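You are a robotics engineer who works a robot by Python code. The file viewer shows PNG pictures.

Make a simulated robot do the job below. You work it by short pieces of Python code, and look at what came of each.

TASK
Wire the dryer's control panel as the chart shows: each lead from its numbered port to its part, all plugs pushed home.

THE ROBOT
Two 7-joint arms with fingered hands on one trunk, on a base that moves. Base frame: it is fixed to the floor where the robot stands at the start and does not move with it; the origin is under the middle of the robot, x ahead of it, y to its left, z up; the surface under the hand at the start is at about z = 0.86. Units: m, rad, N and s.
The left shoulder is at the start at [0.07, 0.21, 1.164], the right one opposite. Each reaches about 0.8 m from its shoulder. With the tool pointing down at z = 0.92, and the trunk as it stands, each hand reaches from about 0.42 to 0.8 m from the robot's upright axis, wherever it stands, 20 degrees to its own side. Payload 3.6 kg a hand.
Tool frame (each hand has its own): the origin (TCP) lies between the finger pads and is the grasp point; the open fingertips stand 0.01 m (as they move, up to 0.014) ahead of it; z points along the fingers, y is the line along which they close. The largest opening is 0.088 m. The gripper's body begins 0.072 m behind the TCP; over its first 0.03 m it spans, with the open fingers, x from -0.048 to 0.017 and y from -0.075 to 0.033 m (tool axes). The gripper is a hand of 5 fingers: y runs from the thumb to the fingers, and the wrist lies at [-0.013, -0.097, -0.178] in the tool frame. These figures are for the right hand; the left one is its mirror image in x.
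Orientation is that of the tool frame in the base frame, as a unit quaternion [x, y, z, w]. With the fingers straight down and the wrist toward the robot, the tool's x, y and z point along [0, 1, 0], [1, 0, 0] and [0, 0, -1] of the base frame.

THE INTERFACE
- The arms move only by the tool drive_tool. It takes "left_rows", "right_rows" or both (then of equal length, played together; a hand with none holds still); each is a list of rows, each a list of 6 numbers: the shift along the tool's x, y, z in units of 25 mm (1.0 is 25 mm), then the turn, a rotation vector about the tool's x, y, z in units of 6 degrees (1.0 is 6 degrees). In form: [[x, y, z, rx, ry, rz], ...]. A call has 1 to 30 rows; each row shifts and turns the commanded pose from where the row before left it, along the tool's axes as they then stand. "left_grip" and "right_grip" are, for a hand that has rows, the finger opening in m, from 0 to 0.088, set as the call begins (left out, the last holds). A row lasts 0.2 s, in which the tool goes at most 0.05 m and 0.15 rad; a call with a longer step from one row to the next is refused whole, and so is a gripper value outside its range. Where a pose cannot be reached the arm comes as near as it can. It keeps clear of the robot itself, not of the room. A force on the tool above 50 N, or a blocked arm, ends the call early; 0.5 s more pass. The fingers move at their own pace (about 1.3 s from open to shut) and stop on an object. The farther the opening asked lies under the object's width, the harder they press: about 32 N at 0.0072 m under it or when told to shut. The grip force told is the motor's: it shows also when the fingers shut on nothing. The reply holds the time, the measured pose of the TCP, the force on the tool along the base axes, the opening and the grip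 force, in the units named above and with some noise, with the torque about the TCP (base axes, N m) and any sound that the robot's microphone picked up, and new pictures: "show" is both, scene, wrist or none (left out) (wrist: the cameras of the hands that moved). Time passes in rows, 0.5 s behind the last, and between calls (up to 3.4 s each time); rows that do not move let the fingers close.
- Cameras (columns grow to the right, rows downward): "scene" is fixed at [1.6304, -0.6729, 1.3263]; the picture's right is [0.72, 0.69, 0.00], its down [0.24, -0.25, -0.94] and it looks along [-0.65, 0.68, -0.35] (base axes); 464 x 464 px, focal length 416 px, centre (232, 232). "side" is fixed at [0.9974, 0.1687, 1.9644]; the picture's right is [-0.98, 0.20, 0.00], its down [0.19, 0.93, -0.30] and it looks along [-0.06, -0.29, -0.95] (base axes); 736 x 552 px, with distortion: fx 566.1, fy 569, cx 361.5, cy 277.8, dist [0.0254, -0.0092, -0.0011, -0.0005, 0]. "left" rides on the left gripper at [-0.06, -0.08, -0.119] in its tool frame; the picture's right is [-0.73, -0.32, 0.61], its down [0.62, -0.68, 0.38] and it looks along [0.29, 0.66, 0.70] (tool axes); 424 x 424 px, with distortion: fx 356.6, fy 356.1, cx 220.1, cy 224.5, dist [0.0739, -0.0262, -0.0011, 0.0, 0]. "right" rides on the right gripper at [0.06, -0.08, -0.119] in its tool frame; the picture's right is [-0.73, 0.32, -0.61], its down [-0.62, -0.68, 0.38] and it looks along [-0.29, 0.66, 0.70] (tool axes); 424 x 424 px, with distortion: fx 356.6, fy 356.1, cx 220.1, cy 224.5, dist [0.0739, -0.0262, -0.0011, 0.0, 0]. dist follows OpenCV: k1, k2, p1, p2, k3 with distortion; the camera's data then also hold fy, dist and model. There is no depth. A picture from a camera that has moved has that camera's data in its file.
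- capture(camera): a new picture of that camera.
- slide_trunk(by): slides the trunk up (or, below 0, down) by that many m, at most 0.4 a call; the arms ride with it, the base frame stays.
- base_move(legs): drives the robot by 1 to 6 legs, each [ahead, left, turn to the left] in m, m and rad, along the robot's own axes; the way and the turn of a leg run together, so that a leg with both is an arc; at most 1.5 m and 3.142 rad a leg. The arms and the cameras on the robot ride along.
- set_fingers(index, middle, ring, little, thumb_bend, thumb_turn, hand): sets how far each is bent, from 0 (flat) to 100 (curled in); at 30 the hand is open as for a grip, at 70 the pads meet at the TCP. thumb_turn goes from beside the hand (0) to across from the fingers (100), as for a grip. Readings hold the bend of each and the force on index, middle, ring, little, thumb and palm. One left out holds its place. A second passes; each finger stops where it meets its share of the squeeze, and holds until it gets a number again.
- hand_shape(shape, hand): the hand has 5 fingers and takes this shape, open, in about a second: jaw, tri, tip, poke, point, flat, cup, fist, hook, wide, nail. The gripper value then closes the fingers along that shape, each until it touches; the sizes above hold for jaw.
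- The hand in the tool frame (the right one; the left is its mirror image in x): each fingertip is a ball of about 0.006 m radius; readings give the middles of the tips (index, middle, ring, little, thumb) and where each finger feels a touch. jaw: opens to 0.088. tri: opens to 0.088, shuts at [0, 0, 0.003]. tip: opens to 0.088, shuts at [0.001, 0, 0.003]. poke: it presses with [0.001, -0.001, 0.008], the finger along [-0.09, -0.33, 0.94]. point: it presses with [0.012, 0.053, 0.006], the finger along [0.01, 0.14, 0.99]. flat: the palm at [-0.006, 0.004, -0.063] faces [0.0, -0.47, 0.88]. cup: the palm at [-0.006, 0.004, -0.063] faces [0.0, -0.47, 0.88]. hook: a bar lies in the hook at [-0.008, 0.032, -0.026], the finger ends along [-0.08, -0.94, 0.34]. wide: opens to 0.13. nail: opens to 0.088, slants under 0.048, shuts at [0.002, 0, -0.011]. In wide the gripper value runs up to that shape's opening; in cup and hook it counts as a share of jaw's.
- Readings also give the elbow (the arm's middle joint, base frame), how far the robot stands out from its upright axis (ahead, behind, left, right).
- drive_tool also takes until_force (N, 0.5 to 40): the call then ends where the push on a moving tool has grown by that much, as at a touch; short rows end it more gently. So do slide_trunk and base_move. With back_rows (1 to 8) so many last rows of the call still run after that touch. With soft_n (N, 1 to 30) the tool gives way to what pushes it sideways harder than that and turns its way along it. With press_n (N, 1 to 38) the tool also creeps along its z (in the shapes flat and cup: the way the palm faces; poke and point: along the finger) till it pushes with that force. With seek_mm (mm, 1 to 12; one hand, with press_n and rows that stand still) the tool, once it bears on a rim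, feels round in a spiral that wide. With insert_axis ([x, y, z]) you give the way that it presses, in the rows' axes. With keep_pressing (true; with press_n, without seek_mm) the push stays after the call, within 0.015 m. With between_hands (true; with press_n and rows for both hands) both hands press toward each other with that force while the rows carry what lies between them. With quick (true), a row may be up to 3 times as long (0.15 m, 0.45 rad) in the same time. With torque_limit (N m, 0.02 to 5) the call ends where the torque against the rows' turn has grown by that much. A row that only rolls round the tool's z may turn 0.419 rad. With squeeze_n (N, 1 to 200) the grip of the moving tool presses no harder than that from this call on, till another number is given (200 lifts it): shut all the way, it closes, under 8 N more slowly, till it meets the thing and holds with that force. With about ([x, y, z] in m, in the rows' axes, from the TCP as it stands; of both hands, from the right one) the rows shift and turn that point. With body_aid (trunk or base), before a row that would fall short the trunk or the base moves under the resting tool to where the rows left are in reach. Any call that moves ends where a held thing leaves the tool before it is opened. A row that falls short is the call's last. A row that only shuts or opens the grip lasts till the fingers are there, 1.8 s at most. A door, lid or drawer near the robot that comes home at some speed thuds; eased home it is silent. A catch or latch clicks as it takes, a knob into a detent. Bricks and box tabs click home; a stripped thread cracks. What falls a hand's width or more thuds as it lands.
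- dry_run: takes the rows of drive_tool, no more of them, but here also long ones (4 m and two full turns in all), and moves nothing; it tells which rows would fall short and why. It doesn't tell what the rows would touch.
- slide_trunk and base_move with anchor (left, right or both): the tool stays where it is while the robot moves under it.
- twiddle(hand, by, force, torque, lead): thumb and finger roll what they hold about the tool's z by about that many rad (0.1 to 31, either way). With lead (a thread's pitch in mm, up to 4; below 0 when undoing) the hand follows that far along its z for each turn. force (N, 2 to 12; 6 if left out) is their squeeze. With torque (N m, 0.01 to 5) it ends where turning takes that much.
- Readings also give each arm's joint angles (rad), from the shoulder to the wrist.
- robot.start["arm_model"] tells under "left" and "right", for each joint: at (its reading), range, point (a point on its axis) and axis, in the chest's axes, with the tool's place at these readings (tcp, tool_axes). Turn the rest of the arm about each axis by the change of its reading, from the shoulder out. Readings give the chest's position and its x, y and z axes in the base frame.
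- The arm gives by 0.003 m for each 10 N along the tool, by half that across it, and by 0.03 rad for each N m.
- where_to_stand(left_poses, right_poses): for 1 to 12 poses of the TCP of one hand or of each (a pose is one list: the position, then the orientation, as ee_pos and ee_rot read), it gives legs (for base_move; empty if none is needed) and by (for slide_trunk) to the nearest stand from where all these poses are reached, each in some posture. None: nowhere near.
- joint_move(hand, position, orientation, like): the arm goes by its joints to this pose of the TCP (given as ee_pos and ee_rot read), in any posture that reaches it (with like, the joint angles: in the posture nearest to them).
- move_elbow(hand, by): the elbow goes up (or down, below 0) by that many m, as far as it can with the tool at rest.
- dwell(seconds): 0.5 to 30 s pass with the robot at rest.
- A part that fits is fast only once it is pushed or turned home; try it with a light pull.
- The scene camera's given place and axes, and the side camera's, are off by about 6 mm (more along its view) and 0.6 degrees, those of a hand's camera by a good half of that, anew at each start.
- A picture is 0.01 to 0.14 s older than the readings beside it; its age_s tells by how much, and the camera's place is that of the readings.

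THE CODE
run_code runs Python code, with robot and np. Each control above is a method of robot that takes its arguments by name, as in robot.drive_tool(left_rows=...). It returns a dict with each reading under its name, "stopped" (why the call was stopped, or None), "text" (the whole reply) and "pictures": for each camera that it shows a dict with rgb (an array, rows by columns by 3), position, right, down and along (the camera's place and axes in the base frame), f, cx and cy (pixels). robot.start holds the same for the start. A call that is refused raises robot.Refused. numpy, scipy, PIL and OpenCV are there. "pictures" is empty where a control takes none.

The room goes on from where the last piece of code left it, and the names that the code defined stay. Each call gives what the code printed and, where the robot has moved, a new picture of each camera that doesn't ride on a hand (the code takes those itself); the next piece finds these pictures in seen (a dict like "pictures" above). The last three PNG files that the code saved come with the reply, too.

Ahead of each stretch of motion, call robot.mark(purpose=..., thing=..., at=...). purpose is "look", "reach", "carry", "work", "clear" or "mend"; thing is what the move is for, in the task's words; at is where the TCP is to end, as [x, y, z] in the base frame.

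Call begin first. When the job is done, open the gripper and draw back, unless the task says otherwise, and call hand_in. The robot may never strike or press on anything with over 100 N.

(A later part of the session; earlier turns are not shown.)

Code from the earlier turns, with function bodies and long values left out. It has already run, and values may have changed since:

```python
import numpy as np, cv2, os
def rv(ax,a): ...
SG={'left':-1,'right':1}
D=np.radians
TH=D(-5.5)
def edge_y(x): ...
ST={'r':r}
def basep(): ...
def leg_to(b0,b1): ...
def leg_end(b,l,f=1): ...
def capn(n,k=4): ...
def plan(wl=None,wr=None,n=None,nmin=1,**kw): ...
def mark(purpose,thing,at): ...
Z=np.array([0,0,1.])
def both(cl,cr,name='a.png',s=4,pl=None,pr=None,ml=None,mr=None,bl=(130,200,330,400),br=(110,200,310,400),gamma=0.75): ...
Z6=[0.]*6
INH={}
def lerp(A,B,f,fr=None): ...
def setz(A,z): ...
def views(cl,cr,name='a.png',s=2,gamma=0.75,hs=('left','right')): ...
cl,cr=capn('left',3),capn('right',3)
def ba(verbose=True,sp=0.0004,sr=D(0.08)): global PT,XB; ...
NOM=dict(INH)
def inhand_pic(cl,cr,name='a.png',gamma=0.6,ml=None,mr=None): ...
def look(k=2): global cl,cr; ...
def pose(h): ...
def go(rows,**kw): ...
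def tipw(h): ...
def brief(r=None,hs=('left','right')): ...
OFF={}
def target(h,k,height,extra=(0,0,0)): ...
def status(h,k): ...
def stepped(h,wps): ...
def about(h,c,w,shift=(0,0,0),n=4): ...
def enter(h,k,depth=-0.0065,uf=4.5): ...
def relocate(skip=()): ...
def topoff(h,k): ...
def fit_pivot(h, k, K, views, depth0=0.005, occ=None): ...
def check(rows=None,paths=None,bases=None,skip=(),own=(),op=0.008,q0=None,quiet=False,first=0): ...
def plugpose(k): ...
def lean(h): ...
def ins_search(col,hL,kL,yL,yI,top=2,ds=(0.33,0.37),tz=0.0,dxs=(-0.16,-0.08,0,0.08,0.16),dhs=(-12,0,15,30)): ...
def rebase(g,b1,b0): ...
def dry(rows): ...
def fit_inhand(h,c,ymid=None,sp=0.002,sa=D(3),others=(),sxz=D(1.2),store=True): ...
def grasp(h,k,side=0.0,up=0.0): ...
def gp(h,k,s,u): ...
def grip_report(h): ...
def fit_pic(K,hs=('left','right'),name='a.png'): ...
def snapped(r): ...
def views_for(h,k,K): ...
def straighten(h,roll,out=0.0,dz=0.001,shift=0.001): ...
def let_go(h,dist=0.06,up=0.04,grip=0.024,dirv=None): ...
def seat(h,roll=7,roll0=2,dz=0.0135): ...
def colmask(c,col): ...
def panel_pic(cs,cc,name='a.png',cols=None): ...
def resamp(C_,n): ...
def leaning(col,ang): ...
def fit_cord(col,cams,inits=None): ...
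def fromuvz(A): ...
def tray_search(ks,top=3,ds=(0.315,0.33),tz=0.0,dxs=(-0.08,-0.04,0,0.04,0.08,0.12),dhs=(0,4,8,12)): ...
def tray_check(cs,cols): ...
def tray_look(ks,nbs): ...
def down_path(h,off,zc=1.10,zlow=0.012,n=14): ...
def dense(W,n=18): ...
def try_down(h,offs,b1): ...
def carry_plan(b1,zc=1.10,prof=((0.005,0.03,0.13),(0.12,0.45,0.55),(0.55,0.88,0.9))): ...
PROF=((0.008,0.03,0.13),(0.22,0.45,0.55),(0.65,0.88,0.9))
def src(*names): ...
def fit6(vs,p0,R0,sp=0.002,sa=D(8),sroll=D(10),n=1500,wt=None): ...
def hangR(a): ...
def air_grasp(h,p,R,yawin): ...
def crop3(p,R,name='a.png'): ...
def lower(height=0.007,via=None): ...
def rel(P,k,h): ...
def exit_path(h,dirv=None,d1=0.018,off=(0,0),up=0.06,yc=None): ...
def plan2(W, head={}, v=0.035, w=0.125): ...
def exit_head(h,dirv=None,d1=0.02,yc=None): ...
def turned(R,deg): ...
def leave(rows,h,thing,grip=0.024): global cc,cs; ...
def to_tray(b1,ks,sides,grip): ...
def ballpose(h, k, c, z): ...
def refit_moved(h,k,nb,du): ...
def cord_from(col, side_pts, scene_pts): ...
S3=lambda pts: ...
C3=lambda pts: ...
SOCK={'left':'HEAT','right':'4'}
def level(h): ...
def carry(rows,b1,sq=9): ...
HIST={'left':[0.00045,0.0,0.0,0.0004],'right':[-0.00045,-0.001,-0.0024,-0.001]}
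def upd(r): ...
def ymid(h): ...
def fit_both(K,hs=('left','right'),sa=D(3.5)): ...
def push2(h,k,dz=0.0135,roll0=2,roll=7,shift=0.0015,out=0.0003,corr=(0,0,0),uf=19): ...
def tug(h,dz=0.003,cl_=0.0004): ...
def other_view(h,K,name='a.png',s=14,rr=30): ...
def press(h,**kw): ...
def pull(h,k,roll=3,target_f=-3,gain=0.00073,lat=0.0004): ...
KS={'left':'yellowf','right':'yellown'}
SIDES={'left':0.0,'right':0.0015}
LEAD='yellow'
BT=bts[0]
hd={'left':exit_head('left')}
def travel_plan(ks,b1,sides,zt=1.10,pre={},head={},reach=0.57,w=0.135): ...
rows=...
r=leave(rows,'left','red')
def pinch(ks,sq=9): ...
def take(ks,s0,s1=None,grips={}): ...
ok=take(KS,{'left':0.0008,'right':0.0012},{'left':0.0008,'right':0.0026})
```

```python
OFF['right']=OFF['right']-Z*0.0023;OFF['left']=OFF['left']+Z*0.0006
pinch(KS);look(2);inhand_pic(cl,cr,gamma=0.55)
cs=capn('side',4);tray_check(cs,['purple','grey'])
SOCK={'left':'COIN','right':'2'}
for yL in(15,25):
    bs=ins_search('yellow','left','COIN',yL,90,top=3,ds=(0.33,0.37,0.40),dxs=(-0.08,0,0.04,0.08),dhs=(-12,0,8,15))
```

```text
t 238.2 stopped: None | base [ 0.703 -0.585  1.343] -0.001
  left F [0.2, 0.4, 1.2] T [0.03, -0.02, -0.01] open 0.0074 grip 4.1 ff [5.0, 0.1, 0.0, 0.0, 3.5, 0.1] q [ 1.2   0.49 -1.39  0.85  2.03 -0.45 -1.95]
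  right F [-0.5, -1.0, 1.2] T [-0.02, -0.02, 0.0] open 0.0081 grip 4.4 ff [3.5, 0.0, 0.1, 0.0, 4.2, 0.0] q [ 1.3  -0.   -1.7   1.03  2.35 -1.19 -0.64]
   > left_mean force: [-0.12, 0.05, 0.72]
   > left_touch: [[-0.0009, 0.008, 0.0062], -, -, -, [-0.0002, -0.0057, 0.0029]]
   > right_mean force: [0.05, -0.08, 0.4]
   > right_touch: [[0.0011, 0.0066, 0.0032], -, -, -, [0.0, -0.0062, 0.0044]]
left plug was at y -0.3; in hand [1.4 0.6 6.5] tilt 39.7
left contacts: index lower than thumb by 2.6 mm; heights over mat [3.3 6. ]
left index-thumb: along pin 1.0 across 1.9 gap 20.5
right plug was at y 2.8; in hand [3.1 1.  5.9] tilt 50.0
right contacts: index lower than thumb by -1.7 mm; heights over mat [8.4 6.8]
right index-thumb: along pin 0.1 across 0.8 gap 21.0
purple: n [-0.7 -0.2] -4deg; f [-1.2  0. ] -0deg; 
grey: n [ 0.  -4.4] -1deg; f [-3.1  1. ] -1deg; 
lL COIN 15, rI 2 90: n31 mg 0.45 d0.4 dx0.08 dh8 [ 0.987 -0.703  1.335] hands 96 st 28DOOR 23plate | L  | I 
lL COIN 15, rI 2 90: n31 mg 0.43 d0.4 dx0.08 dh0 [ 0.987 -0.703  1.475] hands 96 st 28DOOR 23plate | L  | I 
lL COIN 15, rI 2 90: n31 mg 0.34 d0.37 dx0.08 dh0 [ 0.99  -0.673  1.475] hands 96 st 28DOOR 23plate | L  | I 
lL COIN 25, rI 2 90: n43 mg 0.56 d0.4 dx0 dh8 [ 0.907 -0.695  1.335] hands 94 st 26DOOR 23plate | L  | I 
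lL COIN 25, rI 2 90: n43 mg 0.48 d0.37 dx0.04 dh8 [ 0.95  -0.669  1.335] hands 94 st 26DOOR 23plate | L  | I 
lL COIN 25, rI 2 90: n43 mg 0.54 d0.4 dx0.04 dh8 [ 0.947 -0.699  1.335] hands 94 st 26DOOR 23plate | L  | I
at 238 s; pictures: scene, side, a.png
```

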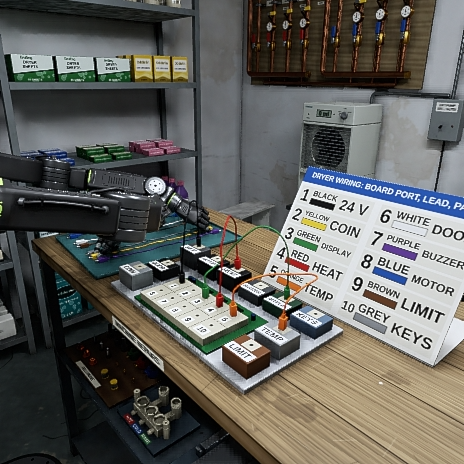

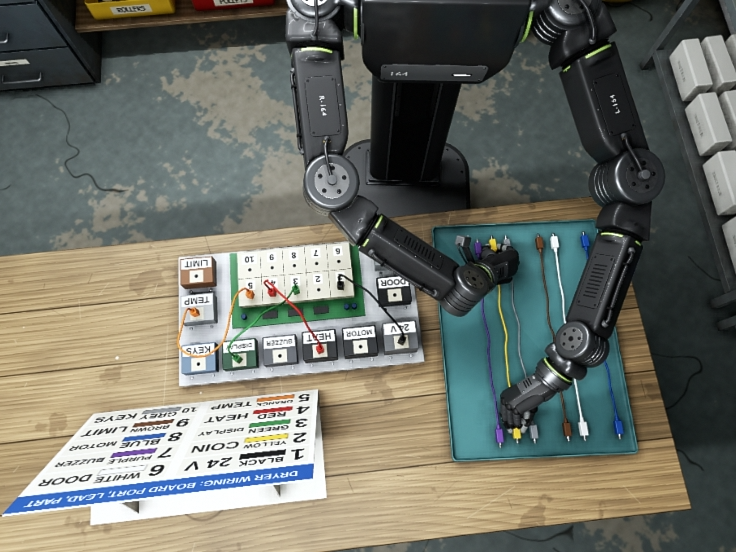

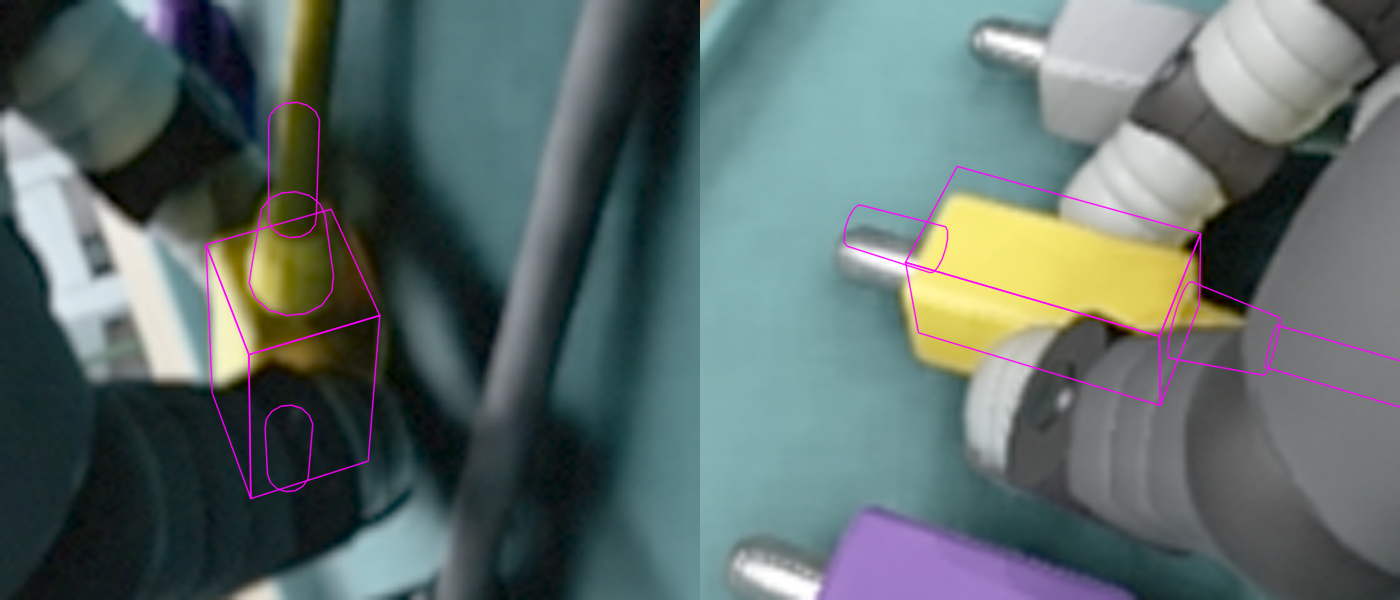

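```python
NOM['right']=(np.array([0.0018,0.0,0.0072]),NOM['right'][1]);fit_inhand('right',cr,ymid=ymid('right'));NOM['right']=INH['right']
YAW={'left':D(25),'right':D(90)};B1=bs[0];print(B1)
try_down('left',[(0,0)],B1)
try_down('right',[(0,0),(0,-0.015)],B1)
OFFS={'left':(0,0),'right':(0,0)}
rows,ok=carry_plan(B1,prof=PROF);print(ok,len(rows['left_rows']))
inhand_pic(cl,cr,gamma=0.55)
```

```text
right dx mm [ 0.  -0.3  1.7] rot [ 0.2  1.4 -0. ] score 361 mid [1.9 0.8 8.8] tip [17.8  0.7 21.5] tilt 51.5
[ 0.9068 -0.695   1.3352]
left off (0, 0) ik 0 static 36DOOR
right off (0, 0) ik 0 static 26plate
right off (0, -0.015) ik 0 static 26plate
-- lift
left: ik 0 static 44 table/thumb@2
right: ik 0 static 44 table/thumb@2 
hands 86@17
cord [0.326 0.309 0.284 0.26  0.234 0.192 0.154 0.126 0.113 0.147] angle [ 1.  8. 19. 30. 41. 52. 64. 75. 83. 89.]
-- drive [-0.06  -0.224 -0.008] least edge distance 0.311
left: ik 0 static 178 COIN/thumb@12
right: ik 0 static 173 24V/thumb@2 
hands 99@13
-- down
left: ik 0 static 28 DOOR/curl@12
right: ik 0 static 29 plate/index@12 
hands 99@9
dry 19 rows: every row is in reach
True 20
at 238 s; pictures: scene, side, a.png
```

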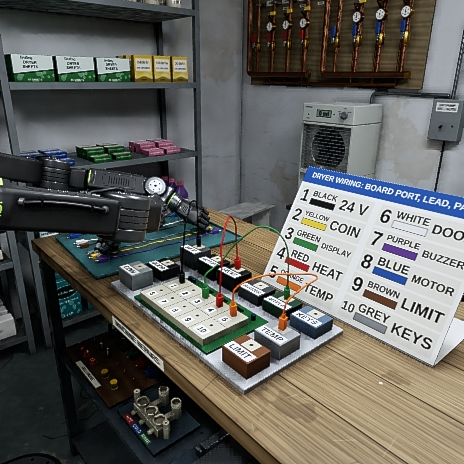

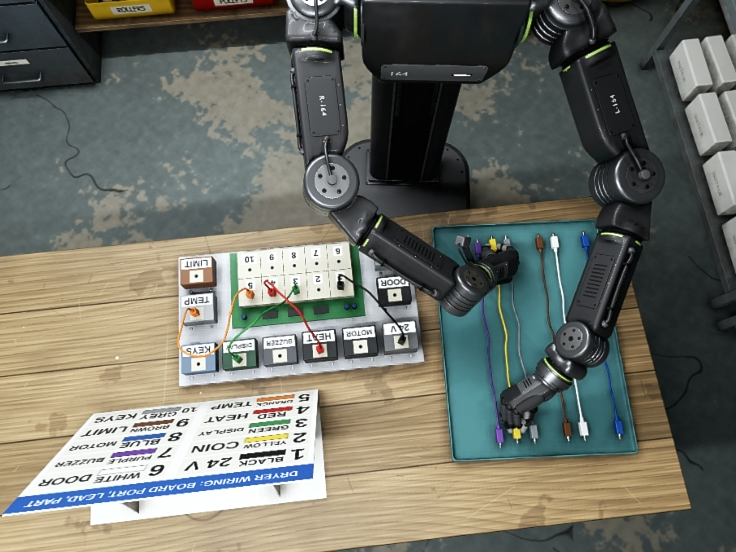

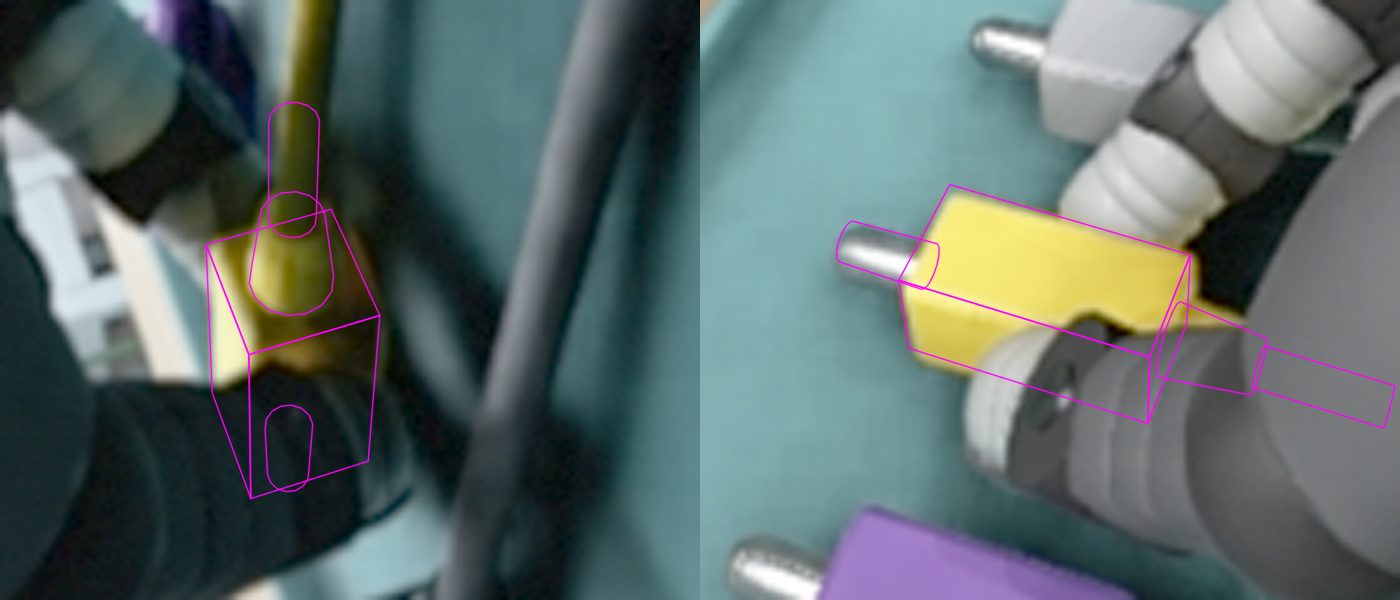

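```python
K=carry(rows,B1)
```

```text
t 243.4 stopped: None | base [ 0.703 -0.586  1.343] -0.003
  left F [-0.4, -0.2, 0.4] T [0.02, 0.0, 0.03] open 0.0106 grip 3.6 ff [3.5, 0.0, 0.0, 0.0, 3.4, 0.0] q [ 2.08  1.17 -1.95  1.95  2.1  -0.73  0.53]
  right F [-0.3, 0.2, 0.1] T [-0.02, -0.02, -0.01] open 0.0087 grip 4.4 ff [3.5, 0.0, 0.1, 0.0, 3.6, 0.0] q [ 2.02  0.59 -1.91  1.94  1.17 -0.47 -0.27]
   > left_touch: [[-0.0011, 0.0055, 0.0032], -, -, -, [0.0001, -0.0068, 0.0012]]
   > right_touch: [[0.0012, 0.0055, 0.003], -, -, -, [-0.0005, -0.0068, 0.0028]]
left index-thumb: along pin 1.0 across 1.0 gap 20.7
right index-thumb: along pin 0.5 across -0.9 gap 21.6
t 245.9 stopped: None | base [ 0.905 -0.694  1.337] -0.002
  left F [-0.4, -0.8, 0.3] T [0.0, 0.0, -0.01] open 0.0111 grip 4.0 ff [3.5, 0.0, 0.0, 0.0, 3.6, 0.0] q [ 2.08  1.17 -1.95  1.95  2.1  -0.73  0.53]
  right F [-0.1, 0.0, 0.1] T [0.0, -0.02, 0.0] open 0.0087 grip 3.9 ff [3.5, 0.1, 0.0, 0.0, 3.6, 0.1] q [ 2.02  0.59 -1.9   1.94  1.16 -0.47 -0.26]
   > left_touch: [[-0.001, 0.0073, 0.0038], -, -, -, [0.0002, -0.0043, 0.0023]]
   > right_touch: [[0.0013, 0.0056, 0.003], -, -, -, [0.0005, -0.0059, 0.0028]]
left index-thumb: along pin 1.0 across 0.5 gap 21.0
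right index-thumb: along pin 0.5 across -0.9 gap 21.6
94 left 2:[0.1 1.2] q0.93; 6:[0.  1.4] q0.94; 7:[0.1 1.3] q0.94; 8:[0.1 1.1] q0.88; 9:[0.2 0.9] q0.90; 10:[0.2 0.8] q0.87; KEYS:[-7.6  0.4] q0.45 X; BUZZER:[-0.1  0.8] q0.85
95 right MOTOR:[-0.7  0.4] q0.92; DOOR:[-0.5  0.8] q0.91; COIN:[-0.3  1.6] q0.92
left true-minus-assumed TCP mm [0.8 0.5 0.3] res 0.2
right true-minus-assumed TCP mm [-0.3 -0.8  0.6] res 0.3
2 views left dx mm [-0.9  0.4 -0.7] rot [-0.2 -1.4  0.6] score 701 mid [0.4 0.9 5.9] tip [13.   1.1 21.8] tilt 38.4
2 views right dx mm [-0.3 -0.7 -1.5] rot [ 1.3 -1.1 -0.2] score 459 mid [ 1.5 -0.6  7.4] tip [17.1 -1.  20.3] tilt 50.4
at 246 s; pictures: scene, side, a.png
```

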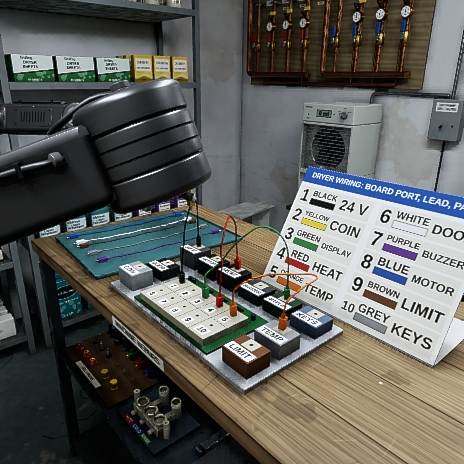

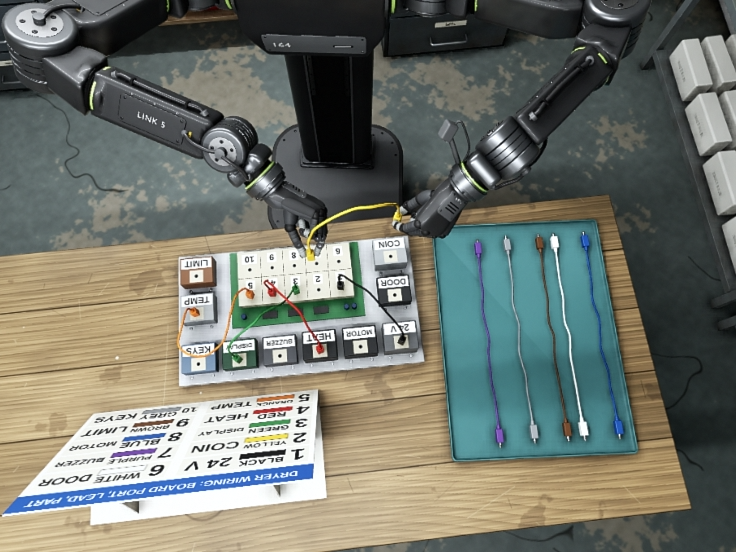

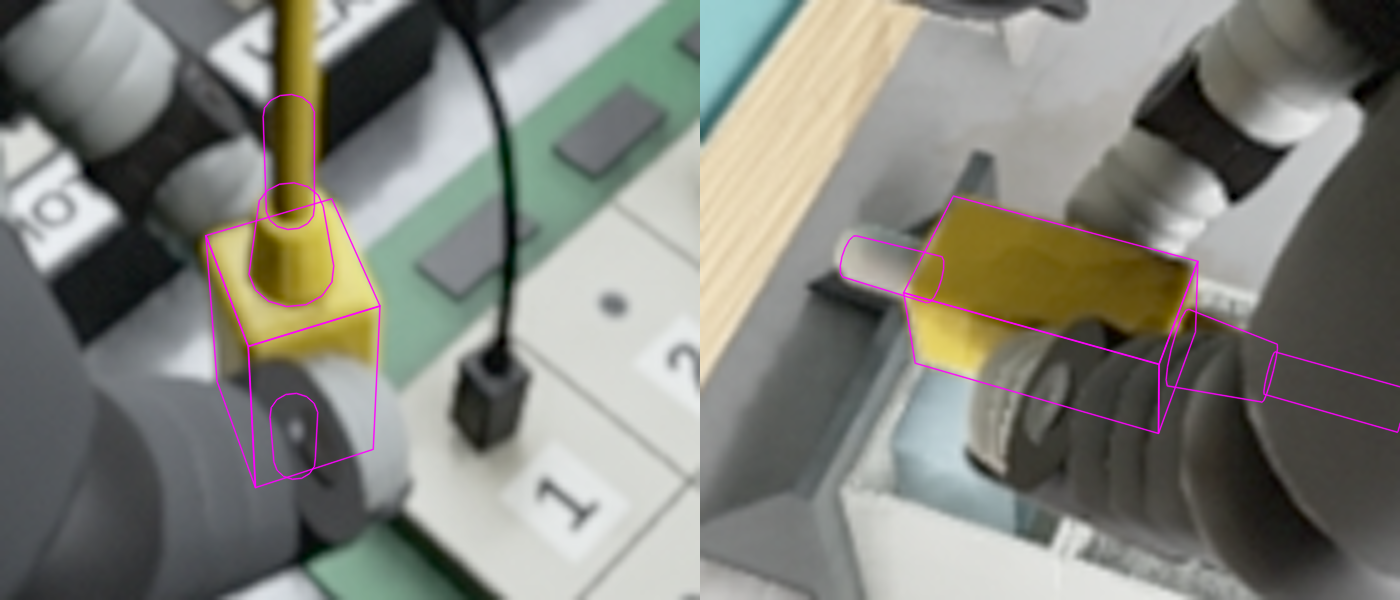

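```python
def lower(height=0.007,via=None,sq=12):
    G={h:target(h,SOCK[h],height) for h in INH};W={h:(list(via[h]) if via and h in via else [(G[h][0]+Z*0.02,G[h][1])])+[G[h]] for h in G}
    rows=plan(W.get('left'),W.get('right'),v=0.025);check(rows,own=tuple(SOCK.values())+('board',),op=0)
    for h in HIST:HIST[h]=HIST[h][-2:]
    r=go(rows,squeeze_n=sq,**{h+'_grip':0.0 for h in G});brief();[level(h) for h in G]
    K=relocate([SOCK[h] for h in INH if INH[h][1][0,0]*SG[h]<0]);fit_both(K,list(INH))
    for h in INH:status(h,SOCK[h])
    fit_pic(K,list(INH));return K
K=lower()
views(cl,cr,'b.png')
```

```text
left: ik 0 static 43 DOOR/index@7
right: ik 0 static 45 plate/index@7 
hands 99@0
t 248.0 stopped: None | base [ 0.907 -0.696  1.337] -0.0
  left F [0.6, 0.7, -0.3] T [0.06, 0.02, -0.01] open 0.0106 grip 5.6 ff [4.2, 0.0, 0.0, 0.0, 4.1, 0.1] q [ 1.74  1.14 -2.05  1.94  1.95 -0.39  0.39]
  right F [0.5, -0.2, -0.6] T [0.0, 0.02, 0.0] open 0.0085 grip 4.8 ff [4.8, 0.0, 0.0, 0.0, 4.8, 0.0] q [ 1.46  0.61 -1.8   1.88  0.52 -0.46 -0.07]
   > left_touch: [[-0.0009, 0.0071, 0.0028], -, -, -, [0.0001, -0.0049, 0.0016]]
   > right_touch: [[0.0006, 0.006, 0.0031], -, -, -, [0.0009, -0.0059, 0.0021]]
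left index-thumb: along pin 1.1 across 1.1 gap 19.7
right index-thumb: along pin 0.4 across 1.3 gap 20.7
96 left 2:[-0.1 -0.4] q0.71; 6:[ 0.2 -0.2] q0.91; 7:[ 0.3 -0.2] q0.90; 8:[ 0.2 -0.1] q0.87; KEYS:[-4.2  6.9] q0.72 X; BUZZER:[0.2 0.3] q0.78; MOTOR:[0.3 0.2] q0.85
97 right 2:[-1.5 -1.2] q0.77; 6:[-1.6 -1.4] q0.85; 7:[-1.8 -1.7] q0.91; 8:[-2.4 -2.3] q0.93
left true-minus-assumed TCP mm [-0.3  0.   0. ] res 0.3
right true-minus-assumed TCP mm [0.3 0.4 0.8] res 0.1
2 views left dx mm [-0.7 -0.2 -1.6] rot [ 0.7 -0.4  0.6] score 665 mid [0.6 0.3 4.9] tip [13.5  0.2 20.7] tilt 39.3
2 views right dx mm [-0.4  0.3 -0.6] rot [ 1.   2.2 -1.2] score 441 mid [ 1.8 -0.   8.2] tip [18.1 -0.6 20.2] tilt 53.7
left COIN tip-hole mm [-0.3 -0.6  7.3] axis [-0.019 -0.002 -1.   ]
right 2 tip-hole mm [ 1.1 -1.5  6.4] axis [ 0.005 -0.06  -0.998]
at 248 s; pictures: scene, side, a.png, b.png
```

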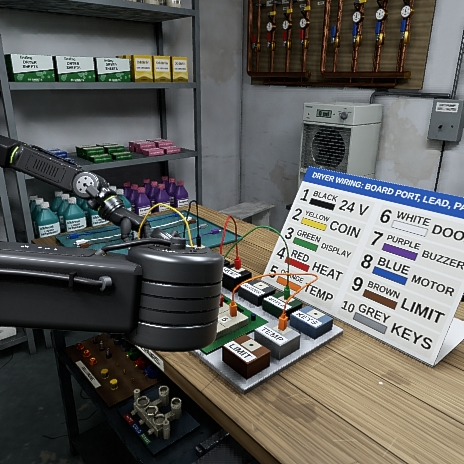

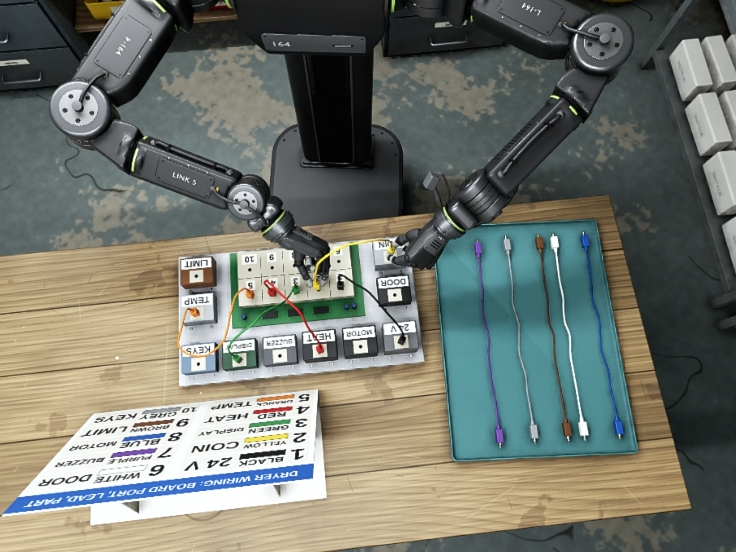

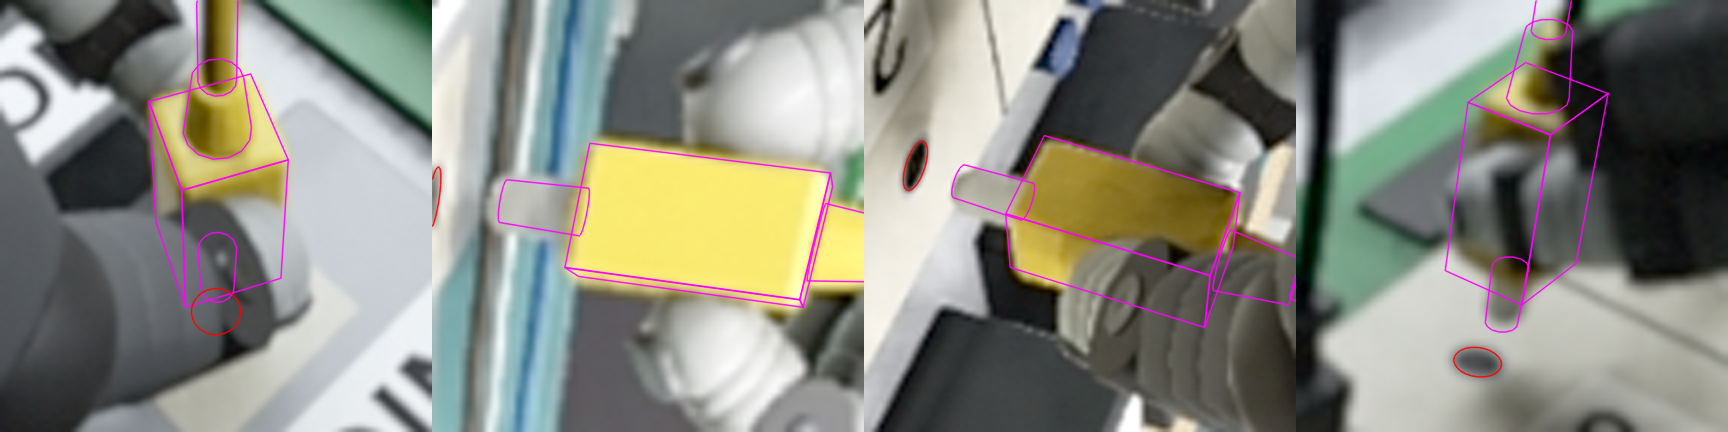

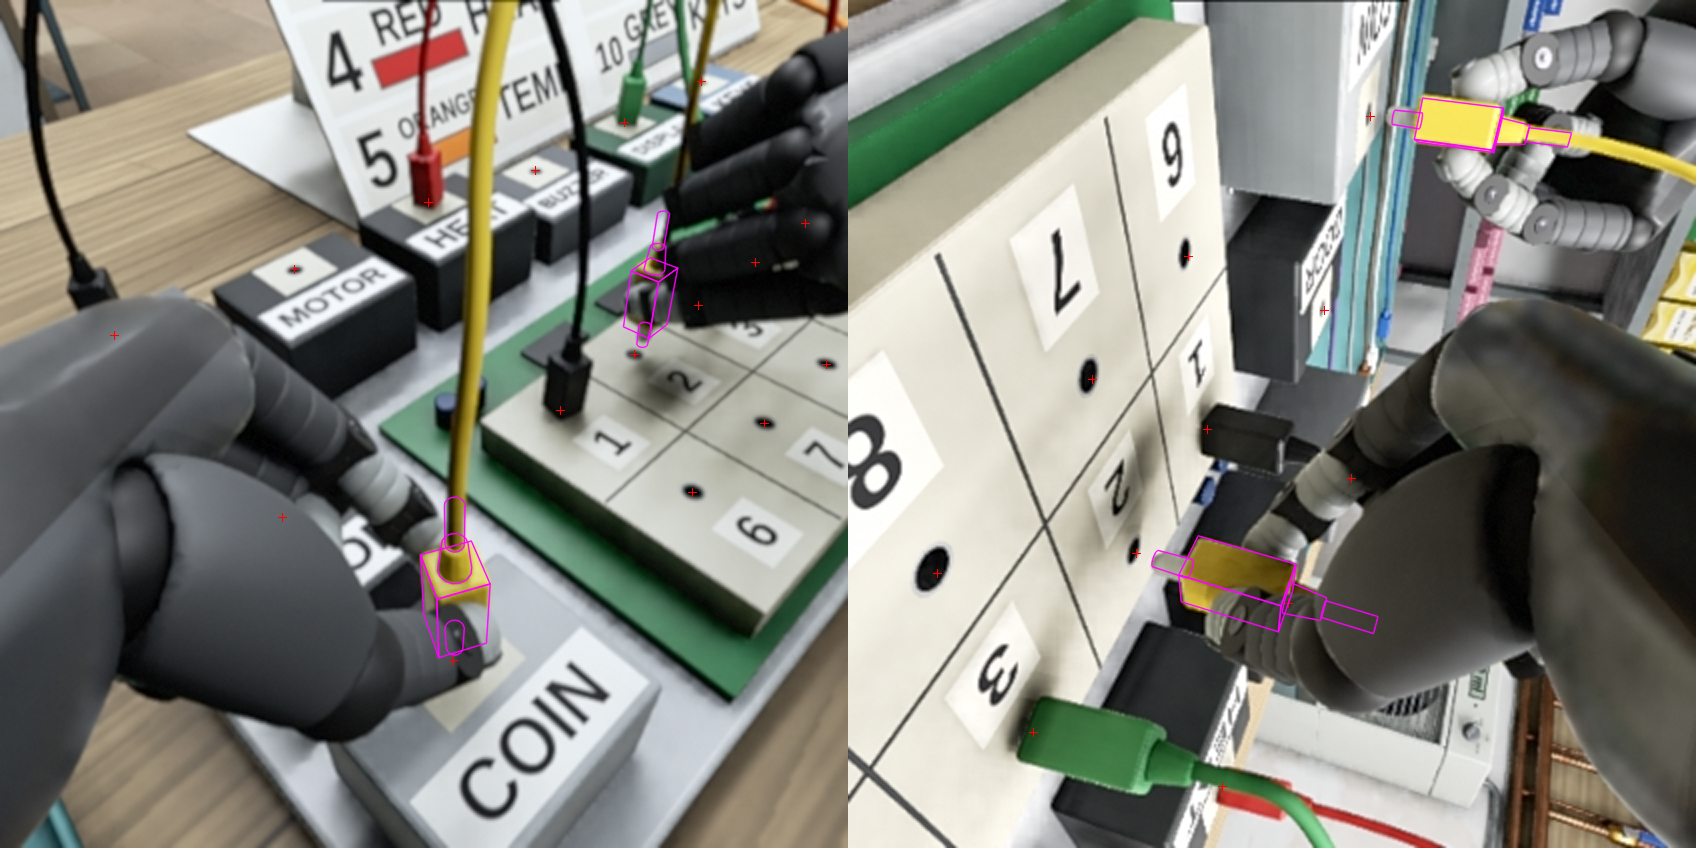

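```python
def seat(h,roll=4,roll0=1.5,dz=0.0135,shift=0.0008):
    k=SOCK[h];mark('work',LEAD+' lead',target(h,k,-0.009)[0])
    r=enter(h,k);HIST[h]=HIST[h][-2:];K=relocate([k]);keepN=NOM[h];NOM[h]=INH[h];fit_both(K,[h],sa=D(2));NOM[h]=keepN;status(h,k);d=topoff(h,k);t=tipw(h)+OFF[h]-PT[k]
    if t[2]>-0.0016 or np.hypot(t[0],t[1])>(0.0026 if t[2]<-0.0024 else 0.0018):
        print('NOT SURE IT IS IN');fit_pic(K,[h]);return False
    d=d-t*np.array([1,1,0])*0.7
    return press(h,dz=dz-max(0,-t[2]-0.0035),roll0=roll0,roll=roll,shift=shift,corr=d*0.7)
s=seat('right')
if s: fz=pull('right','2',roll=3)
```

```text
t 250.5 stopped: stopped in row 7 (right hand): the force on the tool changed by as much as was asked; the commanded pose now lies on the row's line, as far along as the tool got | base [ 0.907 -0.696  1.337] -0.0
  right F [0.6, 0.1, 1.5] T [0.03, 0.02, 0.0] open 0.0085 grip 12.3 ff [11.0, 0.0, 0.0, 0.0, 11.0, 0.1] q [ 1.36  0.62 -1.74  1.89  0.37 -0.46 -0.05]
   > left_touch: [[-0.0013, 0.0068, 0.0034], -, -, -, [0.0, -0.0047, 0.0013]]
   > right_touch: [[0.0014, 0.0058, 0.0038], -, -, -, [-0.0003, -0.0062, 0.0018]]
   > stopped in row 7 (right hand): the force on the tool changed by as much as was asked; the commanded pose now lies on the row's line, as far along as the tool got
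right 2 tip-hole mm [-1.6  0.1 -3.2] axis [ 0.002 -0.001 -1.   ]
98 left 6:[ 0.4 -0.5] q0.92; 7:[ 0.5 -0.4] q0.89; KEYS:[-5.6  2.5] q0.66; BUZZER:[0.1 0.1] q0.81; MOTOR:[ 0.3 -0. ] q0.81
99 right 6:[-0.3 -1.6] q0.80; 7:[-0.1 -2.1] q0.89; 8:[ 0.4 -3.4] q0.91
left true-minus-assumed TCP mm [-0.7  0.1 -0. ] res 5.0
right true-minus-assumed TCP mm [0.9 0.1 0.4] res 0.1
2 views right dx mm [-0.8 -0.  -1.1] rot [ 0.6 -0.7 -0.7] score 517 mid [ 0.9 -0.4  7.1] tip [17.  -1.3 19.3] tilt 53.0
right 2 tip-hole mm [-0.4 -0.4 -2.2] axis [ 0.019  0.009 -1.   ]
right grip point over hole mm [-0.8 -0.6 22.1]
t 253.5 stopped: None | base [ 0.906 -0.695  1.337] 0.0
  right F [-2.3, -0.4, 14.6] T [0.04, 0.0, 0.05] open 0.0085 grip 16.2 ff [16.3, 0.0, 0.0, 0.1, 14.9, 0.0] q [ 1.24  0.65 -1.66  1.86  0.28 -0.37 -0.02]
   > left_touch: [[-0.0009, 0.0073, 0.0025], -, -, -, [-0.0006, -0.0052, 0.0017]]
   > right_touch: [[0.0008, 0.0066, 0.0029], -, -, -, [-0.0013, -0.0051, 0.0023]]
tips [0.0009, 0.0102, 0.003] [-0.0003, -0.0079, 0.0013] y -1.9 l 6.1 z 14.1 roll 7.2 pitch 54.4
100 left 6:[0.4 0.8] q0.92; 7:[0.5 1. ] q0.89; KEYS:[-5.7  3.8] q0.68; BUZZER:[0.6 1.3] q0.75; MOTOR:[1.  1.5] q0.82
101 right 7:[-0.5  3.1] q0.72; 8:[-1.   3.9] q0.77
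left true-minus-assumed TCP mm [-0.7  0.4  0.9] res 5.2
right true-minus-assumed TCP mm [-0.9 -0.6  0. ] res 0.1
lean to index 0.4 deg, toward wrist 6.7 deg, depth 3.9 mm, spin 5, score 398
snap False
at 254 s; pictures: scene, side, a.png
```

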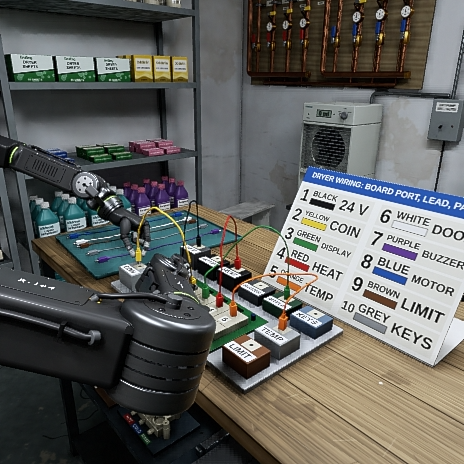

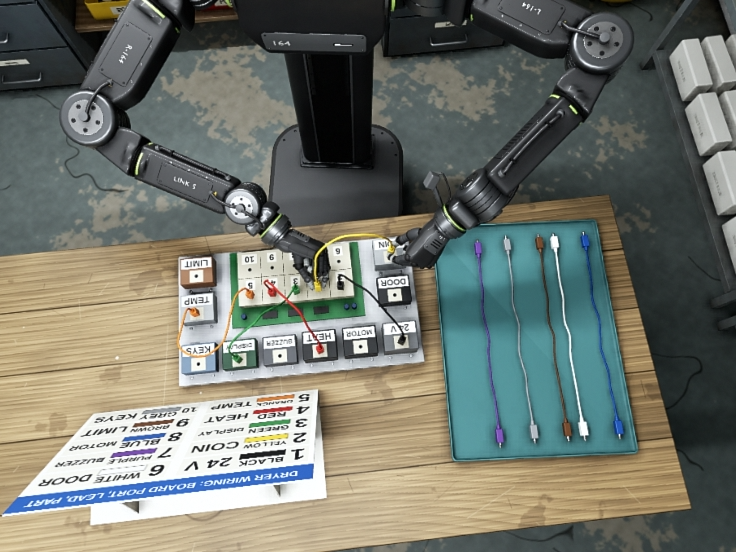

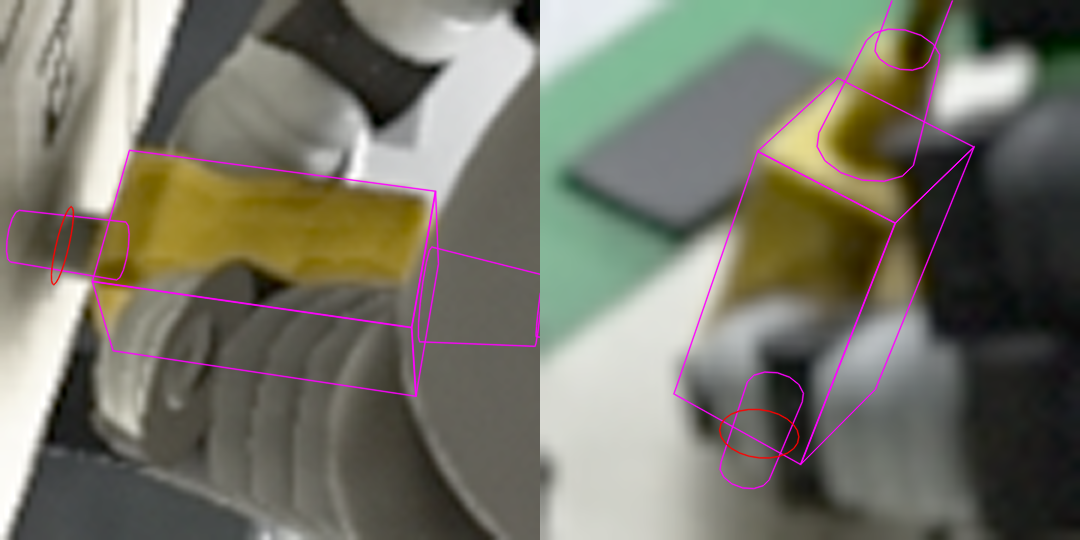

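```python
def straighten(h,roll=0,out=0.0,dz=0.001,shift=0.0,sq=None,n=4):
    k=SOCK[h];R=pose(h)[1];y=R[:,1].copy();y[2]=0;y/=np.linalg.norm(y);l=lean(h);l=l-y*(l@y);l/=np.linalg.norm(l)
    kw={} if sq is None else {'squeeze_n':sq,h+'_grip':0.0}
    r=go(about(h,PT[k]-OFF[h],np.cross(y,Z)*D(roll),-Z*dz-y*shift+l*out,n),until_force=8,**kw);brief(hs=[h]);print('tips',r[h+'_fingertips'][0],r[h+'_fingertips'][4],rel(pose(h),k,h))
    s=snapped(r);K=relocate([k,'KEYS']);fit_pivot(h,k,K,views_for(h,k,K),depth0=0.0085 if s else 0.005);print('snap',s);return s
s=straighten('right',roll=0,out=-0.0025,dz=0.001,shift=-0.0003,sq=23)
```

```text
t 254.8 stopped: None | base [ 0.906 -0.697  1.337] -0.001
  right F [1.6, -0.8, 10.9] T [0.0, -0.03, 0.02] open 0.0075 grip 22.7 ff [21.4, 0.0, 0.0, 0.0, 23.3, 0.0] q [ 1.24  0.65 -1.66  1.85  0.28 -0.36 -0.02]
   > left_touch: [[-0.0006, 0.0071, 0.0029], -, -, -, [0.0008, -0.0044, 0.0019]]
   > right_touch: [[0.0014, 0.0072, 0.0033], -, -, -, [0.0032, -0.0048, 0.0023]]
   > heard: snap
tips [0.0009, 0.0102, 0.003] [0.0027, -0.0083, 0.0022] y -2.2 l 5.0 z 11.2 roll 7.0 pitch 54.2
102 left 6:[1.5 0.1] q0.92; 7:[1.7 0.1] q0.89; BUZZER:[1.3 0.1] q0.61; MOTOR:[0.9 0.3] q0.84
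103 right 7:[-1.  -1.1] q0.66; 8:[-1.3 -1.2] q0.82
left true-minus-assumed TCP mm [-0.3  0.8 -0.1] res 0.3
right true-minus-assumed TCP mm [0.1 0.3 0.4] res 0.0
lean to index -5.7 deg, toward wrist 0.7 deg, depth 7.9 mm, spin -2, score 298
snap True
at 255 s; pictures: scene, side, a.png
```

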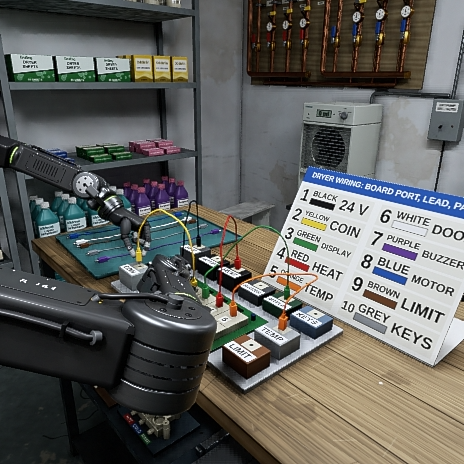

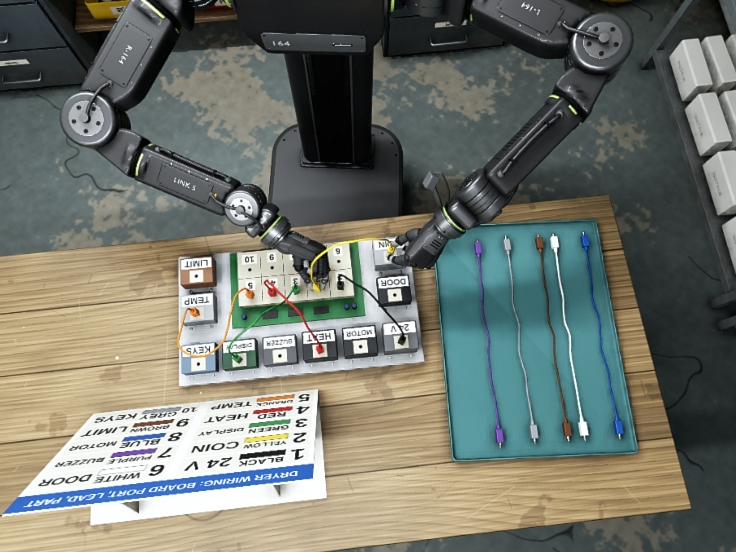

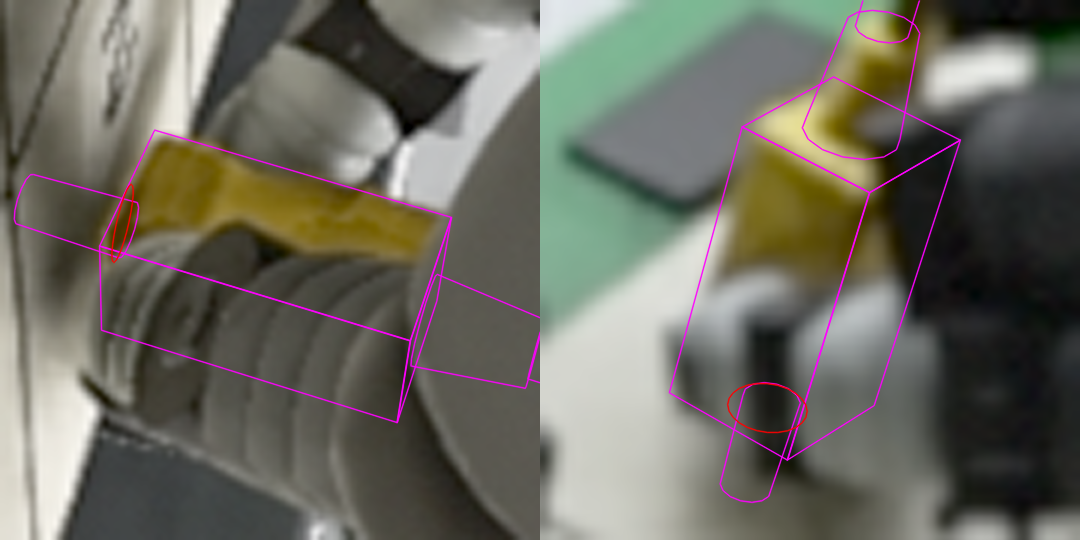

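```python
_reloc=relocate
def relocate(skip=()): return _reloc(list(skip)+['KEYS'])
fz=pull('right','2',roll=3,gain=0.00066)
if -1.2<=fz: r=tug('right');fz=r['right_wrist_force'][2]
if -12<fz<-1.2:
    r=let_go('right',dist=0.05,up=0.035)
    K=relocate(['COIN']);fit_both(K,['left']);status('left','COIN');fit_pic(K,['left'],name='b.png');views(cl,cr,'c.png')
```

```text
t 256.4 stopped: None | base [ 0.906 -0.694  1.337] -0.001
  right F [-1.5, -0.9, -6.4] T [-0.02, -0.06, 0.03] open 0.0075 grip 22.9 ff [20.0, 0.0, 0.0, 0.0, 19.2, 0.1] q [ 1.31  0.64 -1.71  1.86  0.34 -0.4  -0.04]
   > left_touch: [[-0.0004, 0.0074, 0.003], -, -, -, [0.0, -0.0052, 0.0023]]
   > right_touch: [[0.0007, 0.0072, 0.003], -, -, -, [0.0051, -0.0047, 0.0019]]
tips [0.001, 0.009, 0.0027] [0.0055, -0.0081, 0.0021] y -3.2 l 1.2 z 13.7 roll 4.1 pitch 53.6
104 left 6:[-1.1 -1.3] q0.93; 7:[-0.8 -1.4] q0.91; BUZZER:[-1.  -0.7] q0.80; MOTOR:[-1.4 -0.8] q0.82
105 right 6:[-3.5  3.7] q0.75; 7:[-3.7  4.6] q0.81; 8:[-3.9  5.6] q0.85
left true-minus-assumed TCP mm [ 0.2 -0.7 -0.7] res 0.3
right true-minus-assumed TCP mm [-1.2 -1.3  0.9] res 0.4
lean to index -5.2 deg, toward wrist -5.2 deg, depth 8.0 mm, spin -7, score 248
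t 259.8 stopped: None | base [ 0.906 -0.694  1.337] -0.001
  right F [-0.2, -0.2, 0.1] T [-0.02, -0.04, -0.01] open 0.0244 grip 0.1 ff [0.1, 0.0, 0.1, 0.1, 0.1, 0.0] q [ 1.33  0.74 -1.68  2.11  0.34 -0.55 -0.02]
   > left_touch: [[-0.0015, 0.0071, 0.0027], -, -, -, [-0.0003, -0.0053, 0.0022]]
106 left 6:[-1.  -1.5] q0.93; 7:[-0.8 -1.5] q0.91; 8:[-0.8 -1.5] q0.86; BUZZER:[-1.  -0.7] q0.79; MOTOR:[-1.3 -0.8] q0.81
107 right 6:[ 1.5 -0.6] q0.82; 7:[ 1.7 -0.8] q0.88; 8:[ 1.9 -0.9] q0.90
left true-minus-assumed TCP mm [ 0.1 -0.7 -0.7] res 0.2
right true-minus-assumed TCP mm [ 0.4  0.2 -0.6] res 0.1
2 views left dx mm [-1.   0.  -1.6] rot [ 0.6  0.3 -0.8] score 730 mid [0.4 0.5 4.9] tip [13.5  0.2 20.4] tilt 40.0
left COIN tip-hole mm [-1.4 -0.5  7.1] axis [-0.037 -0.009 -0.999]
at 260 s; pictures: scene, side, a.png, b.png, c.png
```

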